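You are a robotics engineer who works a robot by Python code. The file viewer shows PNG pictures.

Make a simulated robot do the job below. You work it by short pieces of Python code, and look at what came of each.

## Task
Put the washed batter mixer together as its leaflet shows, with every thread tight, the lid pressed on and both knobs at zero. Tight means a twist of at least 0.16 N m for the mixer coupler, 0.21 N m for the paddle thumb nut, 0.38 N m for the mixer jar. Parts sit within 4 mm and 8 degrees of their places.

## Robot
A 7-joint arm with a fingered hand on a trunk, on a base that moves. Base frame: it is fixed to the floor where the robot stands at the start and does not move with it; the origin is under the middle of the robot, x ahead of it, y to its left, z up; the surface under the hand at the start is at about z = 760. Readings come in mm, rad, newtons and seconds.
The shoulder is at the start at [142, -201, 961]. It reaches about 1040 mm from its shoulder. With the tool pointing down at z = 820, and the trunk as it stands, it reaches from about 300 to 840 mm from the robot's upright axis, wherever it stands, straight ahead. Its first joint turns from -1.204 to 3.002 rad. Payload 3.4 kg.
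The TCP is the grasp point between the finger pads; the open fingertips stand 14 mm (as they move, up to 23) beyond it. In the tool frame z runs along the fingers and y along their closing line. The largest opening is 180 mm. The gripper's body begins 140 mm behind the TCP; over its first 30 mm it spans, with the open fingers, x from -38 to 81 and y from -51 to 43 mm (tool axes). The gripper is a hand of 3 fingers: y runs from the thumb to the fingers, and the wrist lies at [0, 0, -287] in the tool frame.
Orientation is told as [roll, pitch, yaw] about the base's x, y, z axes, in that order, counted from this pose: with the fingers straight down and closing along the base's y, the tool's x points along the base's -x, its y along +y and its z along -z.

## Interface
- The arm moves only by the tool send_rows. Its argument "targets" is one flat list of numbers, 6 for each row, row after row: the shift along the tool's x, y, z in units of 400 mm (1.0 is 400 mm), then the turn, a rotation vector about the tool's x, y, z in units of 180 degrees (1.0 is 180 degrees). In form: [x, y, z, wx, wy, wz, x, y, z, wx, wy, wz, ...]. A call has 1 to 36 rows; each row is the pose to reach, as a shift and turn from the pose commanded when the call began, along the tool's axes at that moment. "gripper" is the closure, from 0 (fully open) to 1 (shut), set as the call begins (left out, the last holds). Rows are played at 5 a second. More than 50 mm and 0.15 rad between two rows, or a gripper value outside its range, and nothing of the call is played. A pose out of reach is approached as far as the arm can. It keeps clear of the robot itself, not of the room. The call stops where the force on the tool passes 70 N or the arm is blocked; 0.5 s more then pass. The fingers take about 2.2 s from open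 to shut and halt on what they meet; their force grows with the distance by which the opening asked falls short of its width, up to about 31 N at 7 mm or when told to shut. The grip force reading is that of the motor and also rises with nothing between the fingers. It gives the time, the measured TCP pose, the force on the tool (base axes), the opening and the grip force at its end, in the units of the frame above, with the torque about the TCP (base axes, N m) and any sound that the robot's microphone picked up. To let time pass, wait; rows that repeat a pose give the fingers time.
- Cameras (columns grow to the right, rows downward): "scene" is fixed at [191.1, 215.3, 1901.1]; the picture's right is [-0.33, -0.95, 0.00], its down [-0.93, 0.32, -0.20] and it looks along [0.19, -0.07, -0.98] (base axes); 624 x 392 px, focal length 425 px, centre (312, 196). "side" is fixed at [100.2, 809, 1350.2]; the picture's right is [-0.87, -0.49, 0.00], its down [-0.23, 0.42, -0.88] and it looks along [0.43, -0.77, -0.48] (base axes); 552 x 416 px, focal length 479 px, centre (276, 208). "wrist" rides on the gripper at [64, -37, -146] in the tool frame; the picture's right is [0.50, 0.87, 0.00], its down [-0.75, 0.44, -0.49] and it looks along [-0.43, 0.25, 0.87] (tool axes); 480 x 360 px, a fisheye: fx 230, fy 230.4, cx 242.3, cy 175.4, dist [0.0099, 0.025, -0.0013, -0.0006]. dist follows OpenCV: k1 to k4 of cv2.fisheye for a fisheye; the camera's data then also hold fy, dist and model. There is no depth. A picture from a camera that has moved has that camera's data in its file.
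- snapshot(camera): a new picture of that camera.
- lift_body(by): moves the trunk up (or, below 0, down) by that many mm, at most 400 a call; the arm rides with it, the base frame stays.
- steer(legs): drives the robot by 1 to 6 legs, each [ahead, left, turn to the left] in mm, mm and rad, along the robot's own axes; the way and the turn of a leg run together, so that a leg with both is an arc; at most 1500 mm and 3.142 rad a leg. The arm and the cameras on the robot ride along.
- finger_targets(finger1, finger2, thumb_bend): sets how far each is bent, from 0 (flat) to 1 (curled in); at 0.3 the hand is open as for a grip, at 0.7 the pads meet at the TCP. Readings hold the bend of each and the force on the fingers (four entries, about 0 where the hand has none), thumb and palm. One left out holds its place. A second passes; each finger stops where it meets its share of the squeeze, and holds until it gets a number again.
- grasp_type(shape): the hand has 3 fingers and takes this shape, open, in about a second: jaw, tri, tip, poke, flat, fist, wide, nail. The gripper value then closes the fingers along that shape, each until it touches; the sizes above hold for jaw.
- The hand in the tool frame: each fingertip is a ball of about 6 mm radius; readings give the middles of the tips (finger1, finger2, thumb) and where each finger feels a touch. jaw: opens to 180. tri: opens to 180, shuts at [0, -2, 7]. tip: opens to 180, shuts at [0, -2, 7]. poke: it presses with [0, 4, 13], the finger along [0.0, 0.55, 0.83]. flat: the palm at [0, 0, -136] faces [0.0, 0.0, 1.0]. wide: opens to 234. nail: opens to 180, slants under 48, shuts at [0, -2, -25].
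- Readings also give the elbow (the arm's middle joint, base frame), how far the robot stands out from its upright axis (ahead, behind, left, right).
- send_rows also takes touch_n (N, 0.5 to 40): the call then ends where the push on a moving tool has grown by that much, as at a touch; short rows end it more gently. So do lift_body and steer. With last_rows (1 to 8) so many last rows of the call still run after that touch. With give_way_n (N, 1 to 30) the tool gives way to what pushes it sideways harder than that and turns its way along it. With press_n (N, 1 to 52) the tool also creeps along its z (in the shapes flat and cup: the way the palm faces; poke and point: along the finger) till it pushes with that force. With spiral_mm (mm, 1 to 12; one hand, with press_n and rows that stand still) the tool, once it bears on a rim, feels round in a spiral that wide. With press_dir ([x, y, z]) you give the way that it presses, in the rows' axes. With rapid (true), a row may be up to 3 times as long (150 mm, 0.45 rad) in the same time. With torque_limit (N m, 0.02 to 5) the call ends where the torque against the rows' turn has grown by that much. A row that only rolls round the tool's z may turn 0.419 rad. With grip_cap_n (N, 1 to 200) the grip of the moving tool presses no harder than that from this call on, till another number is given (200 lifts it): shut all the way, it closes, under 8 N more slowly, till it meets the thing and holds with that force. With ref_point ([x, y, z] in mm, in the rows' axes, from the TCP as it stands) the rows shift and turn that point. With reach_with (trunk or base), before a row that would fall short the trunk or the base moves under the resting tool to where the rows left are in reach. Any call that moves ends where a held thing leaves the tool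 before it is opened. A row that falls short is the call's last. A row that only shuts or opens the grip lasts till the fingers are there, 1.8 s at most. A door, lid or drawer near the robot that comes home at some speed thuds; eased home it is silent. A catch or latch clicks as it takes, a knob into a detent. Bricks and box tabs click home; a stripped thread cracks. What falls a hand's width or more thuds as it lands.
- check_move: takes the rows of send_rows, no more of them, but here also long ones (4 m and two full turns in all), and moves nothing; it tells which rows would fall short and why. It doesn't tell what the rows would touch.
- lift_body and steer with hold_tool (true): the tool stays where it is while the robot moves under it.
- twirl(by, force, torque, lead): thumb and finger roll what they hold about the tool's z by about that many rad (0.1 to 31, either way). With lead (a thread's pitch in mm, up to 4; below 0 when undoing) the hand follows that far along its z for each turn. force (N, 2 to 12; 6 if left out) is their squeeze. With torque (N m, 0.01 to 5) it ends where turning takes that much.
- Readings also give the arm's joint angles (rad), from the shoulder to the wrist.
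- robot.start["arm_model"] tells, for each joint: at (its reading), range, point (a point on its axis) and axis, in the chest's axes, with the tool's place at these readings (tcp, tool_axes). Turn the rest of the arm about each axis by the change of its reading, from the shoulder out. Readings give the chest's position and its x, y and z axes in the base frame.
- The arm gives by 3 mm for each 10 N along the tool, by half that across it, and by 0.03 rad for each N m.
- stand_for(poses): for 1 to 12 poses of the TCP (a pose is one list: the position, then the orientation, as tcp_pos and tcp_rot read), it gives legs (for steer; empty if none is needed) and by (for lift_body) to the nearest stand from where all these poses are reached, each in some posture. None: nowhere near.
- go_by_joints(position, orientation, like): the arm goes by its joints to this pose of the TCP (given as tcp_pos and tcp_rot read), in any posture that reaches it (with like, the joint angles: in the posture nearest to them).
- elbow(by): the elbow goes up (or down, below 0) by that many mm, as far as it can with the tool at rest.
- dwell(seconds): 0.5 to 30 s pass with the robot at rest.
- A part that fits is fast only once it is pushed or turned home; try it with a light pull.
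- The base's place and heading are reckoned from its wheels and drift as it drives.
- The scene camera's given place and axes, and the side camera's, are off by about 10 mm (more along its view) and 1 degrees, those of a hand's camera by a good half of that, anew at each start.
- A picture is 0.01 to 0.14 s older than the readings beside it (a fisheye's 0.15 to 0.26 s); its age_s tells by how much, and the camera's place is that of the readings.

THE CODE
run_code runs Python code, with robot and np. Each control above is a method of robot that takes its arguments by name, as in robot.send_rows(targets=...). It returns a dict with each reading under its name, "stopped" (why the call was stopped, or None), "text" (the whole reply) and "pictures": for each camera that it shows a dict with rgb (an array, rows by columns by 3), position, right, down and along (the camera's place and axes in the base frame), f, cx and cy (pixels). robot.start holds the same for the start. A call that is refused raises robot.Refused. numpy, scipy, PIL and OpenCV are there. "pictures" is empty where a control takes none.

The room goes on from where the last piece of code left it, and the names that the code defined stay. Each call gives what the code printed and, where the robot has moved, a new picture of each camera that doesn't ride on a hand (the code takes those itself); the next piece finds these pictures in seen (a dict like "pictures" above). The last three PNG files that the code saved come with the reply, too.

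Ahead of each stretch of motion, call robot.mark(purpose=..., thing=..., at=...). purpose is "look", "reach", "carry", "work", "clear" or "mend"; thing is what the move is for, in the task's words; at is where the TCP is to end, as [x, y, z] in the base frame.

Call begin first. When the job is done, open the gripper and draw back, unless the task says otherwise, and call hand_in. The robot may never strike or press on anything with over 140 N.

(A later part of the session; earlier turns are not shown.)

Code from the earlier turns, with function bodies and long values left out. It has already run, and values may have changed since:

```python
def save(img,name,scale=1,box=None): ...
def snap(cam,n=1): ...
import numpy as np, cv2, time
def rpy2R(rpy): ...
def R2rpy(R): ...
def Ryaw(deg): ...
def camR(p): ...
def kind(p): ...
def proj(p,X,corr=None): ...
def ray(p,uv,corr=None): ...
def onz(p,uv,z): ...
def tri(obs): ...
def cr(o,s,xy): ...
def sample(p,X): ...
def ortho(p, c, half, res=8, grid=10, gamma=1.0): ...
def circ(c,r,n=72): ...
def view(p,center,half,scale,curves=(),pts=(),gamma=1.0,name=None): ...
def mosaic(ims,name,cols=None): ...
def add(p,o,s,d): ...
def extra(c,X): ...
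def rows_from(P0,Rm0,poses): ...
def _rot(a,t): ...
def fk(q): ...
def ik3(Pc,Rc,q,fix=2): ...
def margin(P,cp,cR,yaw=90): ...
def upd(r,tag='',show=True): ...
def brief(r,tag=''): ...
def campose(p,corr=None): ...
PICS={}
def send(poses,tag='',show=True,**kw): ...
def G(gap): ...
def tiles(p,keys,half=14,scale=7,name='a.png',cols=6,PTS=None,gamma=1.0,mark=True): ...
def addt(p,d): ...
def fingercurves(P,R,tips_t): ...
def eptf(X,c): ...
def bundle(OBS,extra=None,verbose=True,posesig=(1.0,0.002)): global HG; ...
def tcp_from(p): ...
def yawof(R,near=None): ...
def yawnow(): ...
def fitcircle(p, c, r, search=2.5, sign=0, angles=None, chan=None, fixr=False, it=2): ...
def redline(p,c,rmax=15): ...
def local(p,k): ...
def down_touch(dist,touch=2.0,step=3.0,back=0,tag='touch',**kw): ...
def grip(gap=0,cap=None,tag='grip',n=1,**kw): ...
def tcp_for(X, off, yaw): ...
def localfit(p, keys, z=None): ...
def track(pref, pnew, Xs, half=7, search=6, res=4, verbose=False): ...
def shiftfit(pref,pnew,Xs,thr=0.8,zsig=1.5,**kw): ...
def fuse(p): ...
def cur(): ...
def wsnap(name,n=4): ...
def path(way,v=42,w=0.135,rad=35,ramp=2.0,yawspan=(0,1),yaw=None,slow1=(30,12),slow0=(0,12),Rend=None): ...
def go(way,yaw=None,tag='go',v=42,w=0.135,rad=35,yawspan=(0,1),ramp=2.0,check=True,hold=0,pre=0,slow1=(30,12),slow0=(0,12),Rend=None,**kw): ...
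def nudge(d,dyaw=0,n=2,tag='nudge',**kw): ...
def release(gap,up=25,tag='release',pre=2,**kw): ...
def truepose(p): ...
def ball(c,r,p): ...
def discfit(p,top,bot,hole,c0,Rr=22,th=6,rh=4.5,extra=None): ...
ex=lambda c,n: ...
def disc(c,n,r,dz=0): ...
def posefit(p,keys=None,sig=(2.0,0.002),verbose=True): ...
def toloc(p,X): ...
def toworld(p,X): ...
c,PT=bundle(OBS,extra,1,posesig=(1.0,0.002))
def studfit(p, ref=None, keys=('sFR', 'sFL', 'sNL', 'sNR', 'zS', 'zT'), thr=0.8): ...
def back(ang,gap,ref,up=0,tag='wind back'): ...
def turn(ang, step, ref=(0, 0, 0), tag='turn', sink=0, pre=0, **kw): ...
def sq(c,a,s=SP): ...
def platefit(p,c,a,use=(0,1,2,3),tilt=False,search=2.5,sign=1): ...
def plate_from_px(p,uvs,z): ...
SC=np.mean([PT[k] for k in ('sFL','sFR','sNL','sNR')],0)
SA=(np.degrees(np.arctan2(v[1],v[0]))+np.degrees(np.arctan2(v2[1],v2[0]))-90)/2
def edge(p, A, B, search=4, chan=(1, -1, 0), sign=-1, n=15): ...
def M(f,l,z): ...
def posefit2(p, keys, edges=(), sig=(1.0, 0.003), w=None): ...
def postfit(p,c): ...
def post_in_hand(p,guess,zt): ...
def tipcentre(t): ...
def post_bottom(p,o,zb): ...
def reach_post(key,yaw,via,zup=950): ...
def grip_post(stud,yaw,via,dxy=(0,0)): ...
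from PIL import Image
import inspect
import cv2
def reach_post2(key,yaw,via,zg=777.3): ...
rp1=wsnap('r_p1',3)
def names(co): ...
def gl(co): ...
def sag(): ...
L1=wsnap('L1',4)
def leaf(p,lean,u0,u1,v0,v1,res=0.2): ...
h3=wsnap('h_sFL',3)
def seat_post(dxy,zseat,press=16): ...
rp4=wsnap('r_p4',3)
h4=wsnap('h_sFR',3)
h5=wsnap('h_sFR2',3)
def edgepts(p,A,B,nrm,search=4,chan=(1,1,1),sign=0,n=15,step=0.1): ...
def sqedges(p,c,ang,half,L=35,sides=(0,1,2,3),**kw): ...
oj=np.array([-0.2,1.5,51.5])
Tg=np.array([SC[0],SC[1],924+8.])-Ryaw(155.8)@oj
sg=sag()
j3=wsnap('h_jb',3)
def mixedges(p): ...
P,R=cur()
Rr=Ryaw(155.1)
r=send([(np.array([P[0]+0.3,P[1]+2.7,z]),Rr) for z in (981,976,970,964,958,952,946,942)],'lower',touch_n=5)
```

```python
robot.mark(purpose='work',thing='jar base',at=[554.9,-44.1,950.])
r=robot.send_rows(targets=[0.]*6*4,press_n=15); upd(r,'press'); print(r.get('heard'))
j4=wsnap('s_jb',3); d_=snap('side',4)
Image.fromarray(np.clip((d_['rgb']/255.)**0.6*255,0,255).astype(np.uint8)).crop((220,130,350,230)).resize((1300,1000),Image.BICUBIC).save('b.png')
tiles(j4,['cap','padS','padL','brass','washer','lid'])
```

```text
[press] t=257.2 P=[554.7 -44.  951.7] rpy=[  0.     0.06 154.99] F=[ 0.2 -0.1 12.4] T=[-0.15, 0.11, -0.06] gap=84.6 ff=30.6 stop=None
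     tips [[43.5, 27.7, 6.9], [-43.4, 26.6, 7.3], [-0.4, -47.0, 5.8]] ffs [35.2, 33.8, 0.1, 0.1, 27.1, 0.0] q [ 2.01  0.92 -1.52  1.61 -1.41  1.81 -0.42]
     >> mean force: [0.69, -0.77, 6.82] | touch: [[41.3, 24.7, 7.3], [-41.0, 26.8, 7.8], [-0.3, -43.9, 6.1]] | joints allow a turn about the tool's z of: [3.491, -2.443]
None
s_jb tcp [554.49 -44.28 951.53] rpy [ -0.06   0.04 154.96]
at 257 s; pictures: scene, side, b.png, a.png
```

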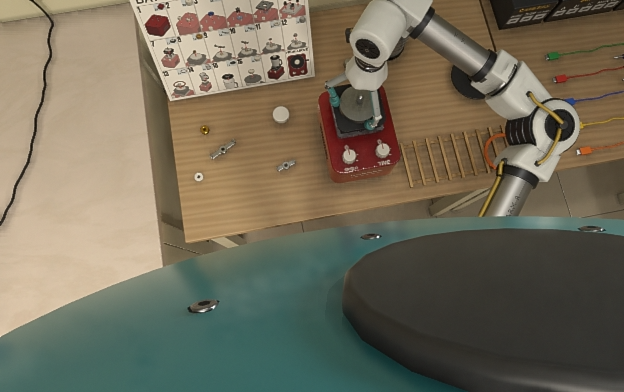

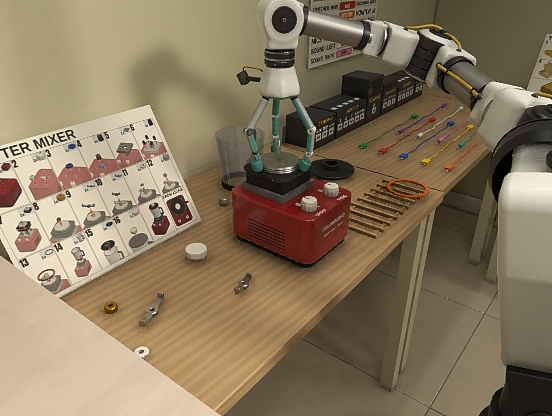

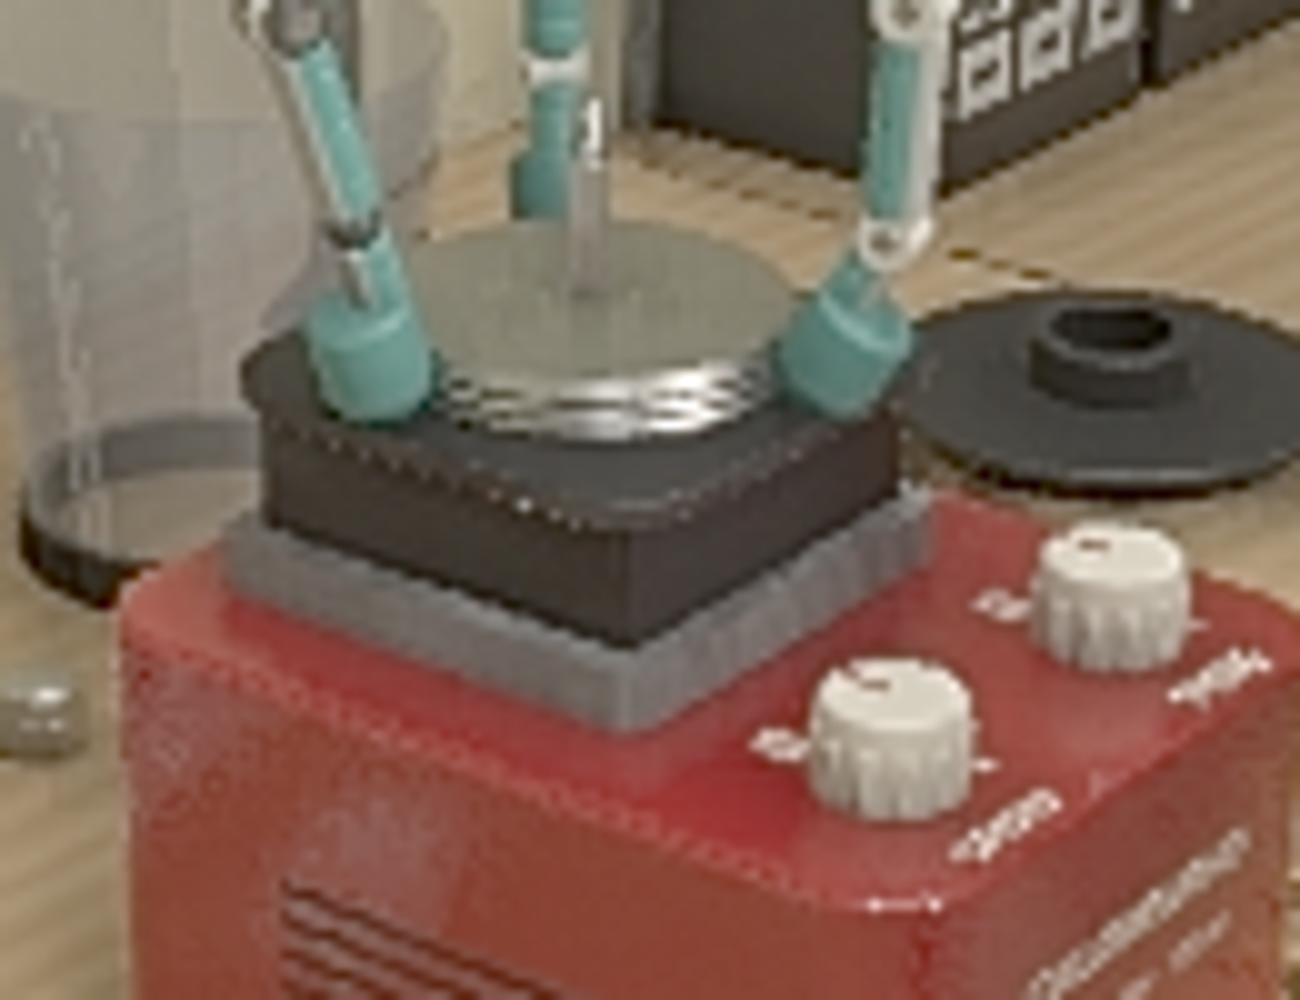

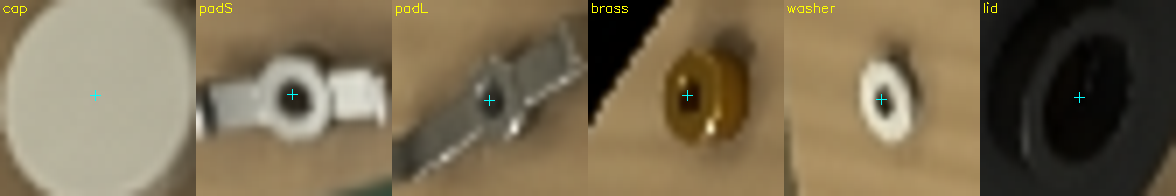

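```python
addt(j4,dict(cap=(96,96),padS=(293,99),padL=(492,100),brass=(690,97),washer=(883,101),lid=(1086,98)))
posefit(j4,sig=(2.0,0.003))
print(mixedges(j4))
P,R=cur()
for dz in (-1,0,1):
    k2,rr,q=fitcircle(j4,P+R@np.array([0,2,dz]),45.3,search=4,sign=0,it=3); print((k2-P)@R,toworld(j4,k2),rr,q)
print(sqedges(j4,P+R@np.array([0.1,2.1,16.3]),-9,59.8,L=30,chan=(1,0,-1),sign=1,search=3))
Image.fromarray(j4['rgb']).resize((960,720),Image.BICUBIC).save('b.png')
```

```text
s_jb D [ 0.22 -0.22  0.95] [-0.13  0.07  0.06] {'cap': 0.08, 'brass': 0.12, 'washer': 0.09, 'padL': 0.26, 'padS': 0.37, 'lid': 0.12}
({0: (np.float64(76.37), np.float64(-9.08), 14, 15)}, {1: (np.float64(86.42), np.float64(-9.49), 14, 14), 3: (np.float64(86.49), np.float64(-10.39), 6, 14)})
[ 0.82  2.19 -1.  ] [554.08 -46.39 951.57] 45.109253507021954 (68, 72, 0.1)
[ 0.35  2.43 -0.  ] [553.56 -46.41 950.57] 45.41871810176127 (67, 72, 0.1)
[-0.1   2.68  1.  ] [553.04 -46.44 949.57] 45.723589401252184 (69, 72, 0.1)
{0: (np.float64(59.54), np.float64(-8.98), 12, 15), 1: (np.float64(60.05), np.float64(-8.91), 10, 15), 2: (np.float64(60.81), np.float64(-8.72), 10, 13), 3: (np.float64(60.09), np.float64(-9.13), 14, 15)}
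at 257 s; pictures: b.png
```

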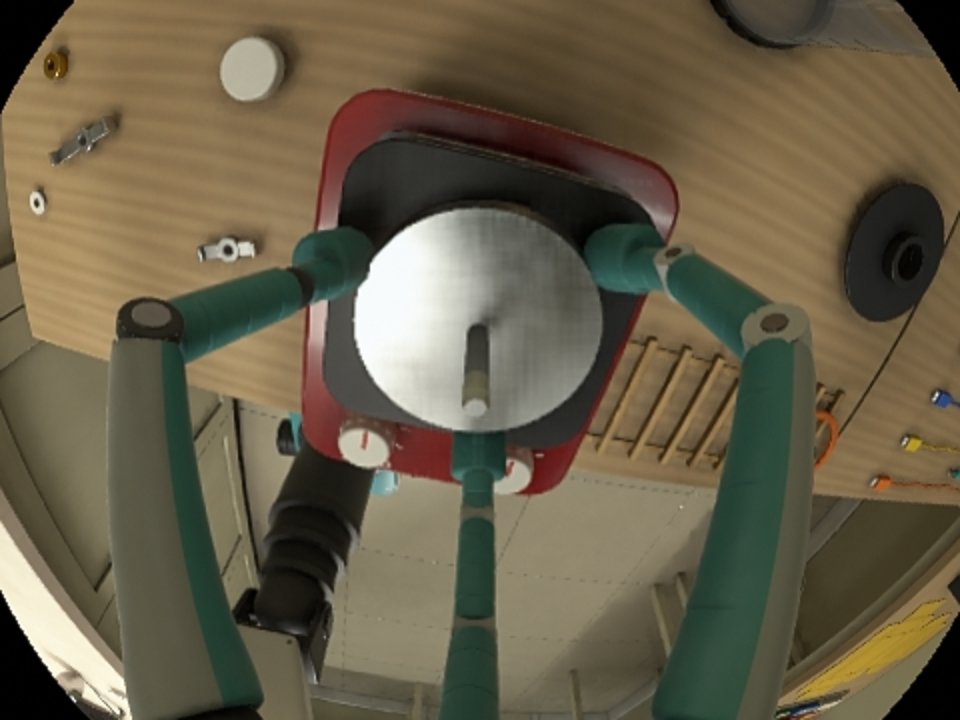

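```python
JC=np.array([553.7,-46.4,950.9])
for z in (990,993,996,999):
    c=toloc(j4,np.array([JC[0],JC[1],z])); print(z,np.ravel(proj(j4,c)), fitcircle(j4,c,4,search=1.5,sign=0,it=2))
P,R=cur(); sg=sag()
robot.mark(purpose='clear',thing='jar base',at=[float(P[0]),float(P[1]),985.])
r=go([(P[0],P[1],985+sg)],pre=2,slow0=(12,10),slow1=(0,12),gripper=G(106),tag='clear'); print(r.get('heard'))
X=PT['brass']; tg=X-Ryaw(155)@np.array([0,1.5,0])
robot.mark(purpose='reach',thing='brass spacer',at=[float(tg[0]),float(tg[1]),775.])
P,R=cur()
r=go([(P[0],P[1],1028),(610,110,1028),(tg[0],tg[1],860),(tg[0],tg[1],777.5)],yaw=155,rad=(14,70,45),gripper=G(42),tag='to brass')
b1=wsnap('r_brass',3); P,R=cur()
for z in (769,771):
    k,rr,q=fitcircle(b1,(X[0],X[1],z),4.7,search=3,sign=0,it=3); o=(k-P)@R; print('hole',k,rr,q,o)
im=view(b1,(240,160),45,8,gamma=0.7,name='a.png',curves=[circ(k,rr),circ(k,11.3),circ(k-[0,0,10.5],11.3)])
```

```text
990 [237.88 198.2 ] (array([553.16, -46.57, 990.95]), np.float64(4.284125794674493), (32, 72, 0.3))
993 [237.77 201.27] (array([553.35, -46.61, 993.95]), np.float64(4.176917287133221), (34, 72, 0.2))
996 [237.66 204.45] (array([554.25, -46.51, 996.95]), np.float64(2.985917734108237), (51, 72, 0.09))
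999 [237.55 207.76] (array([553.62, -47.21, 999.95]), np.float64(5.503512953707895), (29, 72, 0.26))
[clear] t=261.2 P=[555.9 -44.7 982. ] rpy=[ -0.11  -0.11 155.1 ] F=[ 0.1  0.3 -0.2] T=[0.03, 0.0, 0.03] gap=105.7 ff=0.0 stop=None
     tips [[52.1, 30.0, 7.5], [-51.3, 30.4, 7.4], [-0.4, -59.3, 7.7]] ffs [0.0, 0.0, 0.1, 0.0, 0.0, 0.1] q [ 2.05  0.9  -1.49  1.58 -1.39  1.87 -0.43]
     >> joints allow a turn about the tool's z of: [3.491, -2.443]
None
[to brass] t=266.3 P=[692.6 341.2 778.9] rpy=[  0.17   0.06 155.16] F=[ 0.   0.1 -0.7] T=[0.02, 0.02, -0.02] gap=42.0 ff=0.0 stop=None
     tips [[22.3, 12.8, 6.5], [-23.6, 14.7, 6.6], [0.0, -27.6, 7.2]] ffs [0.0, 0.0, 0.0, 0.1, 0.0, 0.0] q [ 1.79 -0.16 -1.76  0.55 -1.4   1.49 -0.43]
     >> joints allow a turn about the tool's z of: [3.316, -2.443]
r_brass tcp [692.35 340.99 778.96] rpy [  0.07  -0.05 155.15]
hole [690.7  338.86 769.  ] 5.065497873079556 (72, 72, 0.1) [-0.6   2.62  9.97]
hole [691.68 338.91 771.  ] 4.999959978112802 (72, 72, 0.1) [0.28 2.16 7.96]
a.png origin (195, 115) scale 8
at 266 s; pictures: scene, side, a.png
```

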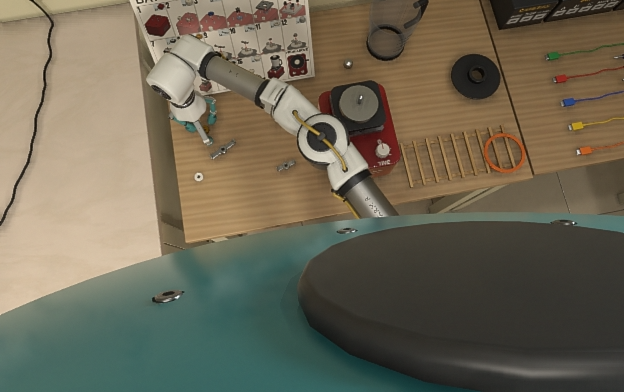

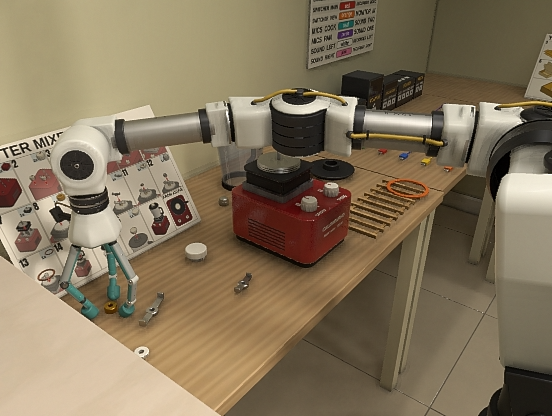

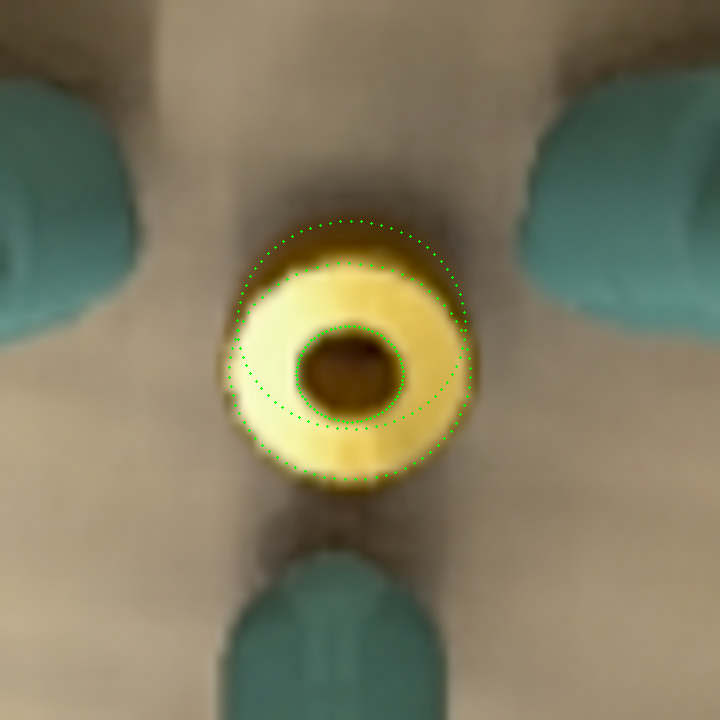

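```python
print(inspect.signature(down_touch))
r=down_touch(8,1.5,2)
r=grip(0,cap=18)
g1=wsnap('g_brass',3); P,R=cur()
zt=P[2]-771.2
for dz in (zt,):
    k,rr,q=fitcircle(g1,P+R@np.array([0,1.5,dz]),5,search=2.5,sign=0,it=3); o=(k-P)@R; print('hole',k,rr,q,o)
im=view(g1,(240,160),45,8,gamma=0.7,name='a.png',curves=[circ(k,rr),circ(k,12),circ(k-[0,0,10.5],12)])
```

```text
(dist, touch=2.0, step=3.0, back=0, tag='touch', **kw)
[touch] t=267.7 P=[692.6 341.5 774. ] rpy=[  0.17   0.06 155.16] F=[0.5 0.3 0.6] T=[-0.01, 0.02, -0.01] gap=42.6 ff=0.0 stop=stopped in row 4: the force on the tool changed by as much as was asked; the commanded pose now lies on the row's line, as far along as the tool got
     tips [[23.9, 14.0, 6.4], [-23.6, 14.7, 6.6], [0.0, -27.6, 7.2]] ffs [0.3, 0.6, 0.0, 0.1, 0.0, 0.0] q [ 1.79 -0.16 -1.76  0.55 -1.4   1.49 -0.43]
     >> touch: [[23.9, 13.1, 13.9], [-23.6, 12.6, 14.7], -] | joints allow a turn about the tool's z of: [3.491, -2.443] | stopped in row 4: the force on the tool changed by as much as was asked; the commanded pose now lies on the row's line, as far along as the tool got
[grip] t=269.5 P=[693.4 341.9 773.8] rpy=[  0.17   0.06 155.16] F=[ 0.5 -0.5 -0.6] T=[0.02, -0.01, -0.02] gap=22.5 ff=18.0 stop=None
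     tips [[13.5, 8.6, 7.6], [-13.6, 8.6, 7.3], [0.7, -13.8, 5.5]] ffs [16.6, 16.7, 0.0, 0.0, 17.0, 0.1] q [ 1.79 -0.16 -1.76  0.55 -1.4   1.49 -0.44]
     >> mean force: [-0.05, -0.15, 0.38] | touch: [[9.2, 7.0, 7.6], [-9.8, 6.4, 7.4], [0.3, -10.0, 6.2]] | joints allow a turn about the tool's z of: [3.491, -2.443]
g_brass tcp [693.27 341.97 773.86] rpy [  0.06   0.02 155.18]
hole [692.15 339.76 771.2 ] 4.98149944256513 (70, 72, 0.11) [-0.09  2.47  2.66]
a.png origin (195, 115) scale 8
at 270 s; pictures: scene, side, a.png
```

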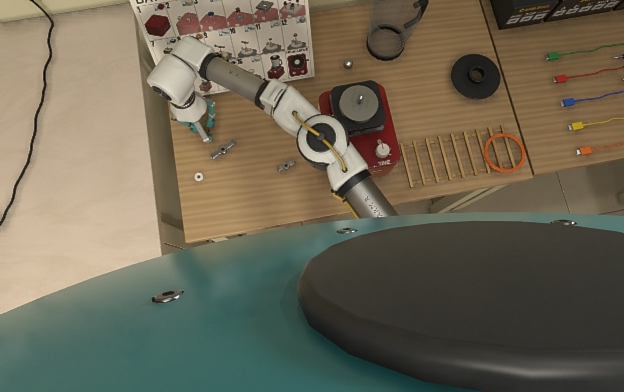

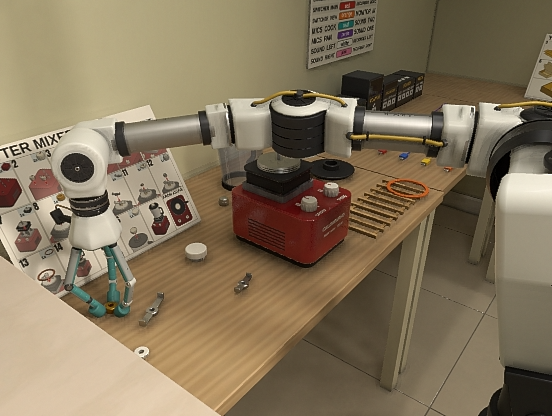

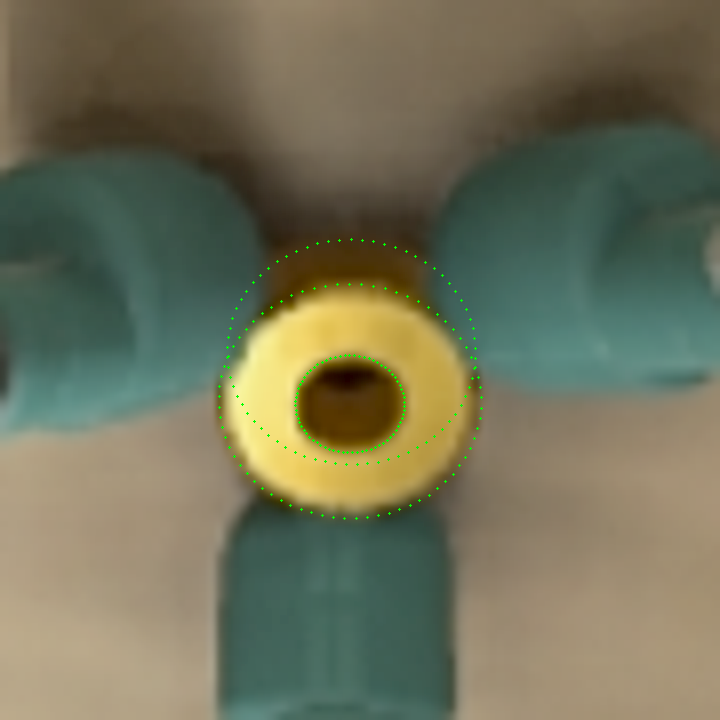

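```python
ZS=993.5
def bossfit(p,guess=None,r0=45.3):
    c=JC.copy() if guess is None else np.array(guess,float)
    k,rr,q=fitcircle(p,c,r0,search=5,sign=0,it=2)
    for i in range(3):
        dz=(p['position'][2]-k[2])*(1-r0/rr)   # scale about camera
        k=p['position']+(k-p['position'])*r0/rr
        k,rr,q=fitcircle(p,k,r0,search=2,sign=0,it=2)
    k=p['position']+(k-p['position'])*r0/rr
    return k,q
def over_shaft(o,yaw,thing,way,hover=6,**kw):
    Tg=np.array([JC[0],JC[1],ZS+hover])-Ryaw(yaw)@np.array(o)
    robot.mark(purpose='carry',thing=thing,at=[float(x) for x in Tg])
    way=list(way)+[(Tg[0],Tg[1],Tg[2]+18),Tg]
    return go(way,yaw=yaw,slow1=(12,10),tag='over shaft',**kw)
P,R=cur()
ob=np.array([-0.1,2.4,13.6])
r=over_shaft(ob,155,'brass spacer',[(P[0],P[1],860),(615,125,1030)],rad=(50,70,14),slow0=(8,10))
hb=wsnap('h_brass',3); P,R=cur()
kb,q=bossfit(hb); print(kb,q)
k,rr,q=fitcircle(hb,P+R@np.array([0,2.4,2.66]),5,search=2.5,sign=0,it=3); o=(k-P)@R; print('hole',k,rr,q,o)
print('need',kb-k)
im=view(hb,(240,140),90,5,gamma=0.8,name='a.png',curves=[circ(k,rr),circ(k,12),circ(kb,45.3),circ(kb,4),circ(kb+[0,0,42.6],4)])
```

```text
[over shaft] t=274.4 P=[ 552.6  -45.2 1013.8] rpy=[  0.06   0.06 155.16] F=[ 0.   0.5 -0.3] T=[0.01, 0.01, 0.0] gap=22.0 ff=18.1 stop=None
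     tips [[13.5, 8.6, 7.6], [-13.6, 8.6, 7.3], [-0.3, -14.4, 5.7]] ffs [17.7, 17.6, 0.0, 0.0, 15.3, 0.0] q [ 2.15  0.88 -1.56  1.54 -1.33  1.88 -0.44]
     >> touch: [[11.1, 8.2, 7.9], [-9.4, 6.8, 6.3], [0.3, -10.6, 6.8]] | joints allow a turn about the tool's z of: [3.491, -2.443]
h_brass tcp [ 552.2   -44.71 1013.47] rpy [  0.06  -0.06 155.  ]
[554.35 -46.68 952.2 ] (48, 72, 0.1)
hole [ 551.36  -46.95 1010.81] 4.917992915313026 (59, 72, 0.2) [0.19 2.38 2.66]
need [  2.99   0.27 -58.61]
a.png origin (150, 50) scale 5
at 274 s; pictures: scene, side, a.png
```

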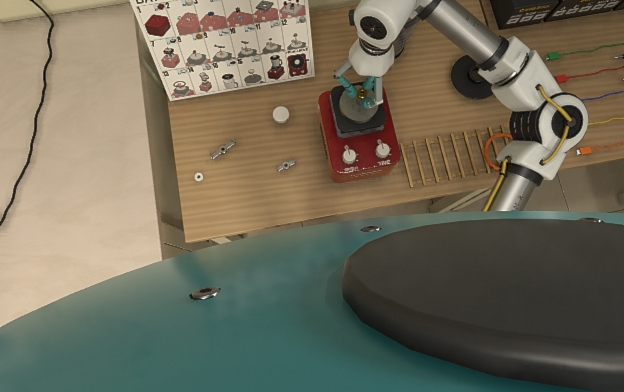

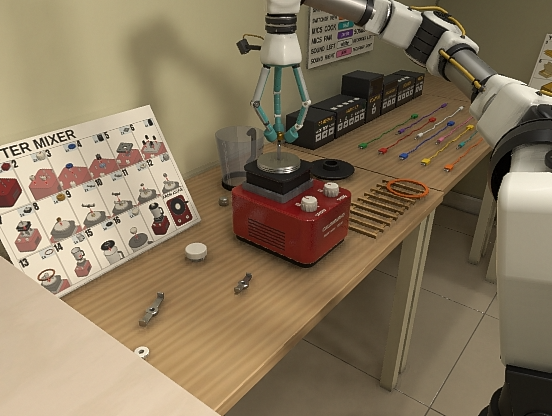

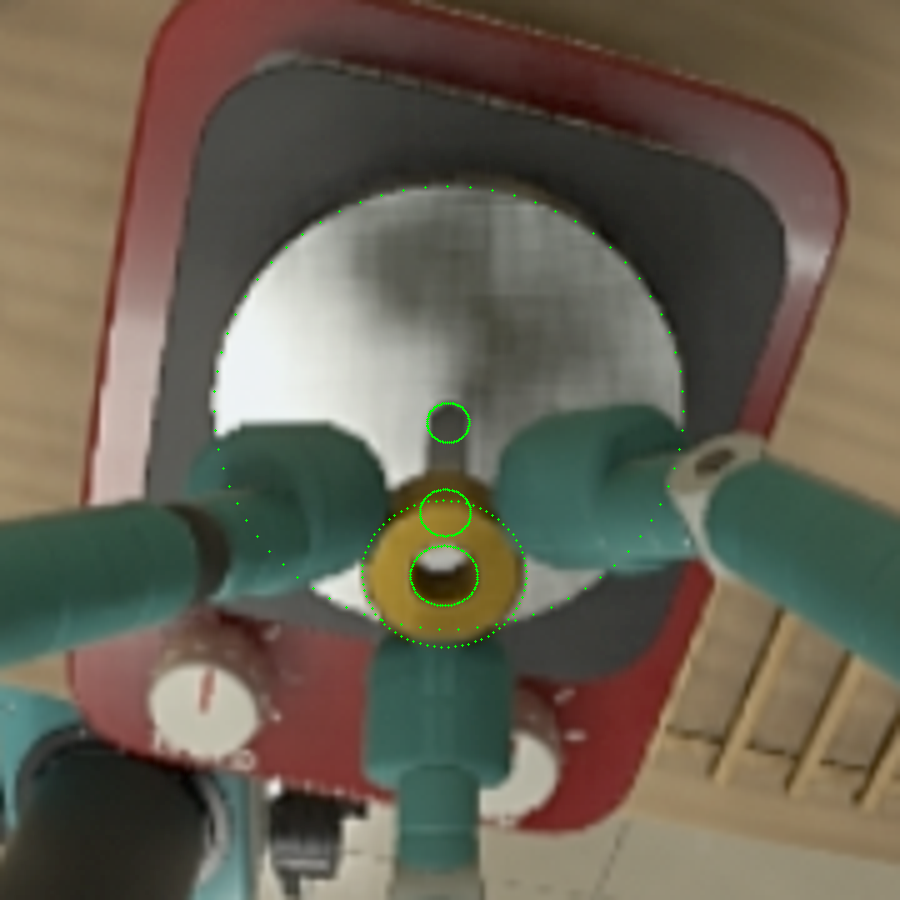

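```python
def slide_on(dxy,zend,thing,touch=3,first=3,step=6,yaw=None):
    P,R=cur(); Rr=Ryaw(yawnow() if yaw is None else yaw)
    robot.mark(purpose='carry',thing=thing,at=[float(P[0]+dxy[0]),float(P[1]+dxy[1]),float(zend)])
    zs=[P[2]-1.0,P[2]-first]+list(np.arange(P[2]-first-4,zend-4-step*0.5,-step))
    r=send([(np.array([P[0]+dxy[0],P[1]+dxy[1],z]),Rr) for z in zs],'slide on',touch_n=touch)
    print('heard',r.get('heard')); return r
r=slide_on((2.9,0.27),965.8,'brass spacer',yaw=155)
```

```text
[slide on] t=275.8 P=[ 556.4  -43.9 1010.2] rpy=[  0.17   0.06 155.16] F=[ 0.  -1.   0.9] T=[-0.04, 0.04, -0.01] gap=21.8 ff=18.4 stop=stopped in row 4: the force on the tool changed by as much as was asked; the commanded pose now lies on the row's line, as far along as the tool got
     tips [[14.1, 7.6, 7.5], [-11.8, 7.9, 6.4], [-0.3, -14.4, 5.7]] ffs [18.7, 18.7, 0.1, 0.0, 14.5, 0.0] q [ 2.14  0.88 -1.56  1.54 -1.34  1.88 -0.44]
     >> touch: [[11.0, 7.1, 6.2], [-8.6, 6.9, 6.0], [-0.4, -11.1, 6.1]] | joints allow a turn about the tool's z of: [3.491, -2.443] | stopped in row 4: the force on the tool changed by as much as was asked; the commanded pose now lies on the row's line, as far along as the tool got
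heard None
at 276 s; pictures: scene, side
```

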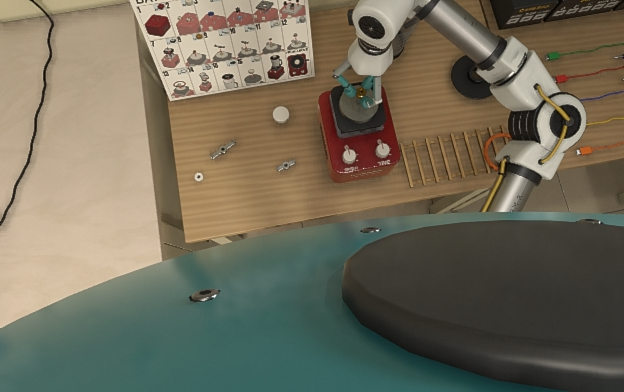

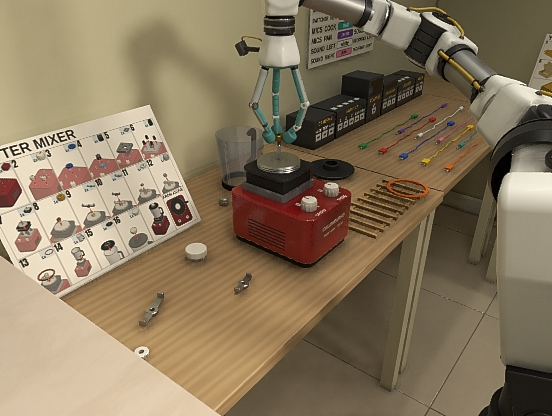

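```python
hb2=wsnap('h_brass2',4); P,R=cur()
kb,q=bossfit(hb2); print(kb,q)
k,rr,q=fitcircle(hb2,P+R@np.array([0,2.4,2.66]),5,search=2.5,sign=0,it=3); o=(k-P)@R; print('hole',k,rr,q,o)
print('need',kb-k)
im=view(hb2,(240,155),35,12,gamma=0.7,name='a.png',curves=[circ(k,rr),circ(k-[0,0,11],5),circ(k,12),circ(kb,4),circ(kb+[0,0,44],4)])
```

```text
h_brass2 tcp [ 556.14  -43.9  1009.94] rpy [  0.13  -0.04 155.06]
[554.71 -46.93 952.51] (50, 72, 0.1)
hole [ 555.73  -45.85 1007.28] 4.957481602578704 (66, 72, 0.1) [0.45 1.93 2.66]
need [ -1.02  -1.08 -54.78]
a.png origin (205, 120) scale 12
at 276 s; pictures: a.png
```

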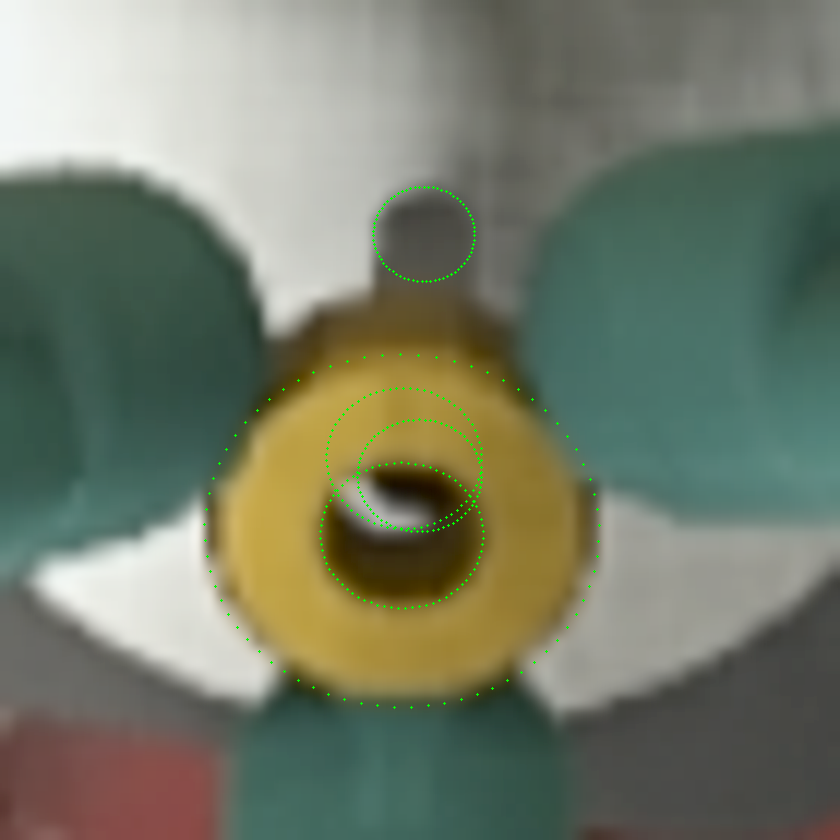

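```python
P,R=cur()
r=send([(P+np.array([-0.7,-1.2,0]),R)]*3,'find hole',press_n=3)
print(r.get('heard'))
```

```text
[find hole] t=276.6 P=[ 555.1  -44.3 1008.5] rpy=[  0.06   0.06 155.16] F=[-0.1 -0.8 -0.4] T=[0.0, -0.01, 0.0] gap=21.8 ff=18.2 stop=None
     tips [[14.1, 7.6, 7.5], [-11.8, 7.9, 6.4], [-0.3, -14.4, 5.7]] ffs [18.5, 18.4, 0.0, 0.1, 14.4, 0.1] q [ 2.14  0.89 -1.56  1.54 -1.34  1.88 -0.44]
     >> mean force: [0.01, -0.19, -0.34] | touch: [[10.9, 7.5, 6.9], [-10.4, 6.4, 5.9], [-0.3, -10.9, 6.7]] | joints allow a turn about the tool's z of: [3.491, -2.443]
None
at 277 s; pictures: scene, side
```

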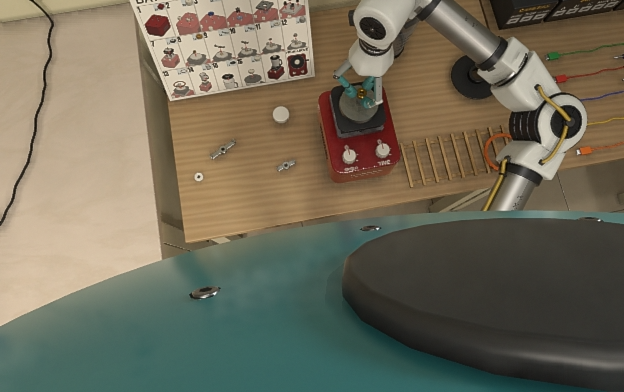

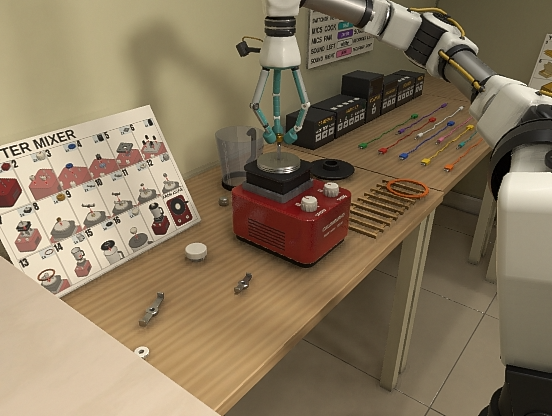

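```python
r=down_touch(48,4,6); print(r.get('heard'))
sb=wsnap('s_brass',3); P,R=cur()
kb,q=bossfit(sb); print(kb,q)
k,rr,q=fitcircle(sb,P+R@np.array([0,2.4,2.66]),12,search=2,sign=0,it=3); print(k,rr,q)
im=view(sb,(240,170),80,6,gamma=0.8,name='a.png',curves=[circ(kb,45.3),circ(kb,12),circ(kb+[0,0,11],12),circ(kb+[0,0,44.5],3)])
```

```text
[touch] t=279.4 P=[556.2 -45.  964.5] rpy=[  0.17   0.17 155.16] F=[-1.5 -0.9  1.9] T=[-0.02, -0.03, -0.02] gap=22.4 ff=18.3 stop=stopped in row 8: the force on the tool changed by as much as was asked; the commanded pose now lies on the row's line, as far along as the tool got
     tips [[13.3, 9.4, 6.6], [-12.9, 7.5, 5.3], [-0.3, -14.4, 5.7]] ffs [20.1, 19.5, 0.0, 0.1, 14.0, 0.0] q [ 2.07  0.91 -1.57  1.6  -1.38  1.81 -0.43]
     >> touch: [[11.6, 8.0, 6.3], [-10.5, 7.6, 5.6], [0.2, -10.5, 5.6]] | joints allow a turn about the tool's z of: [3.491, -2.443] | stopped in row 8: the force on the tool changed by as much as was asked; the commanded pose now lies on the row's line, as far along as the tool got
None
s_brass tcp [555.71 -45.21 964.55] rpy [  0.1   -0.   155.14]
[554.62 -47.01 951.45] (53, 72, 0.1)
[554.52 -47.43 961.9 ] 11.753274693317415 (35, 72, 0.3)
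a.png origin (160, 90) scale 6
at 279 s; pictures: scene, side, a.png
```

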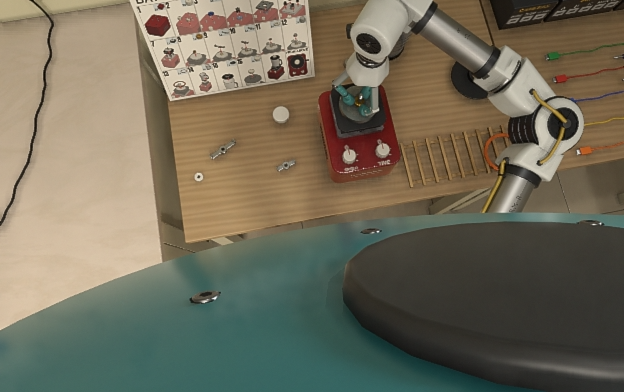

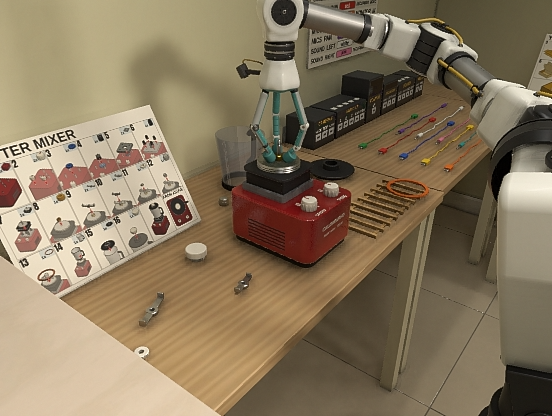

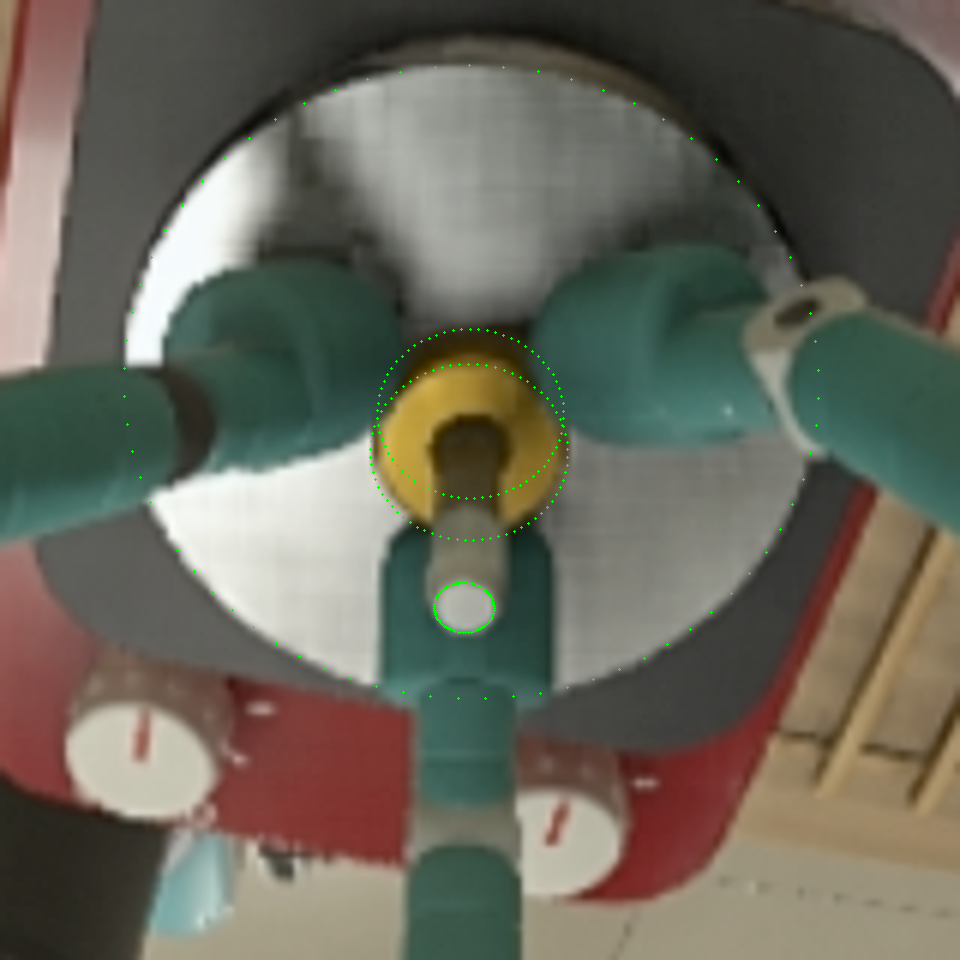

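```python
ims=[]
for key in ('padL','padS'):
  for n_,p in [('b1',b1),('g1',g1),('rp1',rp1),('L1',L1),('rp4',rp4),('r_p2',PICS['r_p2']),('g_sNL',PICS['g_sNL']),('W3',PICS['W3']),('W9',PICS['W9']),('W12',PICS['W12'])]:
    c=np.ravel(proj(p,PT[key])); d=np.linalg.norm(p['position']-PT[key])
    if 20<c[0]<460 and 20<c[1]<340: print(key,n_,c,d)
for n_,p in PICS.items():
    for key in ('padL','padS','washer','nut'):
        c=np.ravel(proj(p,PT[key])); d=np.linalg.norm(p['position']-PT[key])
        if 20<c[0]<460 and 20<c[1]<340 and d<235: print(key,n_,c.round(),round(d))
```

```text
padL b1 [264.67 231.17] 216.4684742748215
padL g1 [265.94 235.79] 213.57808226251655
padL rp1 [305.28 259.55] 250.86082240580447
padL L1 [258.01 224.13] 327.12024253324074
padL r_p2 [120.77 237.25] 250.24371900592772
padL g_sNL [115.83 205.3 ] 222.42000075409942
padL W3 [103.41  50.83] 178.8324400156117
padL W9 [247.7 301.5] 315.78270617155016
padL W12 [285.56 274.54] 502.32734795848324
padS b1 [358.95 285.84] 347.09534827510157
padS g1 [360.38 289.27] 345.96704761438116
padS rp1 [449.   199.93] 305.3032197943154
padS L1 [377.19 181.14] 344.01944973729695
padS r_p2 [265.5  293.63] 296.08291675860363
padS g_sNL [317.84 189.68] 193.43574835137298
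padS W3 [362.67  65.91] 175.09318559319456
padS W9 [171.85 196.88] 196.3666306013282
padS W12 [276.36 210.92] 366.1309559429056
padL W3 [103.  51.] 179
padS W3 [363.  66.] 175
washer W3 [ 80. 162.] 223
padL W4 [ 45. 109.] 234
padL W5 [ 41. 111.] 232
padS W9 [172. 197.] 196
padS W10 [172. 197.] 196
padS W26 [153. 183.] 197
padS W27 [154. 187.] 198
padL W47 [117. 205.] 223
padS W47 [318. 189.] 194
padL g_sNL [116. 205.] 222
padS g_sNL [318. 190.] 193
washer r_p4 [179.  40.] 164
padL r_brass [265. 231.] 216
padL g_brass [266. 236.] 214
at 279 s; pictures: none, as the robot has not moved
```

```python
ims=[]
for key,lst in (('padL',['W3','g_sNL','r_p1','g_brass','W4']),('padS',['W3','g_sNL','W9','r_p1','W26'])):
    for n_ in lst:
        p=PICS[n_]; c=np.ravel(proj(p,PT[key])); d=np.linalg.norm(p['position']-PT[key])
        hh=int(round(55*230/d*(1 if key=='padL' else 0.72)))
        im=view(p,c,hh,8,gamma=0.8)[0]
        ims.append(cv2.resize(im,(390,390),interpolation=cv2.INTER_AREA))
mosaic(ims,'a.png',5)
ims=[]
for key,n_ in (('padL','W3'),('padS','W3'),('padL','g_sNL')):
    p=PICS[n_]
    im=ortho(p,toloc(p,PT[key]),55,res=6,grid=5,gamma=0.8)
    ims.append(np.asarray(im[0] if isinstance(im,tuple) else im)); print(p['position'])
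mosaic(ims,'b.png',3)
```

```text
[562.  235.3 920.6]
[562.  235.3 920.6]
[639.06 147.22 920.65]
at 279 s; pictures: a.png, b.png
```

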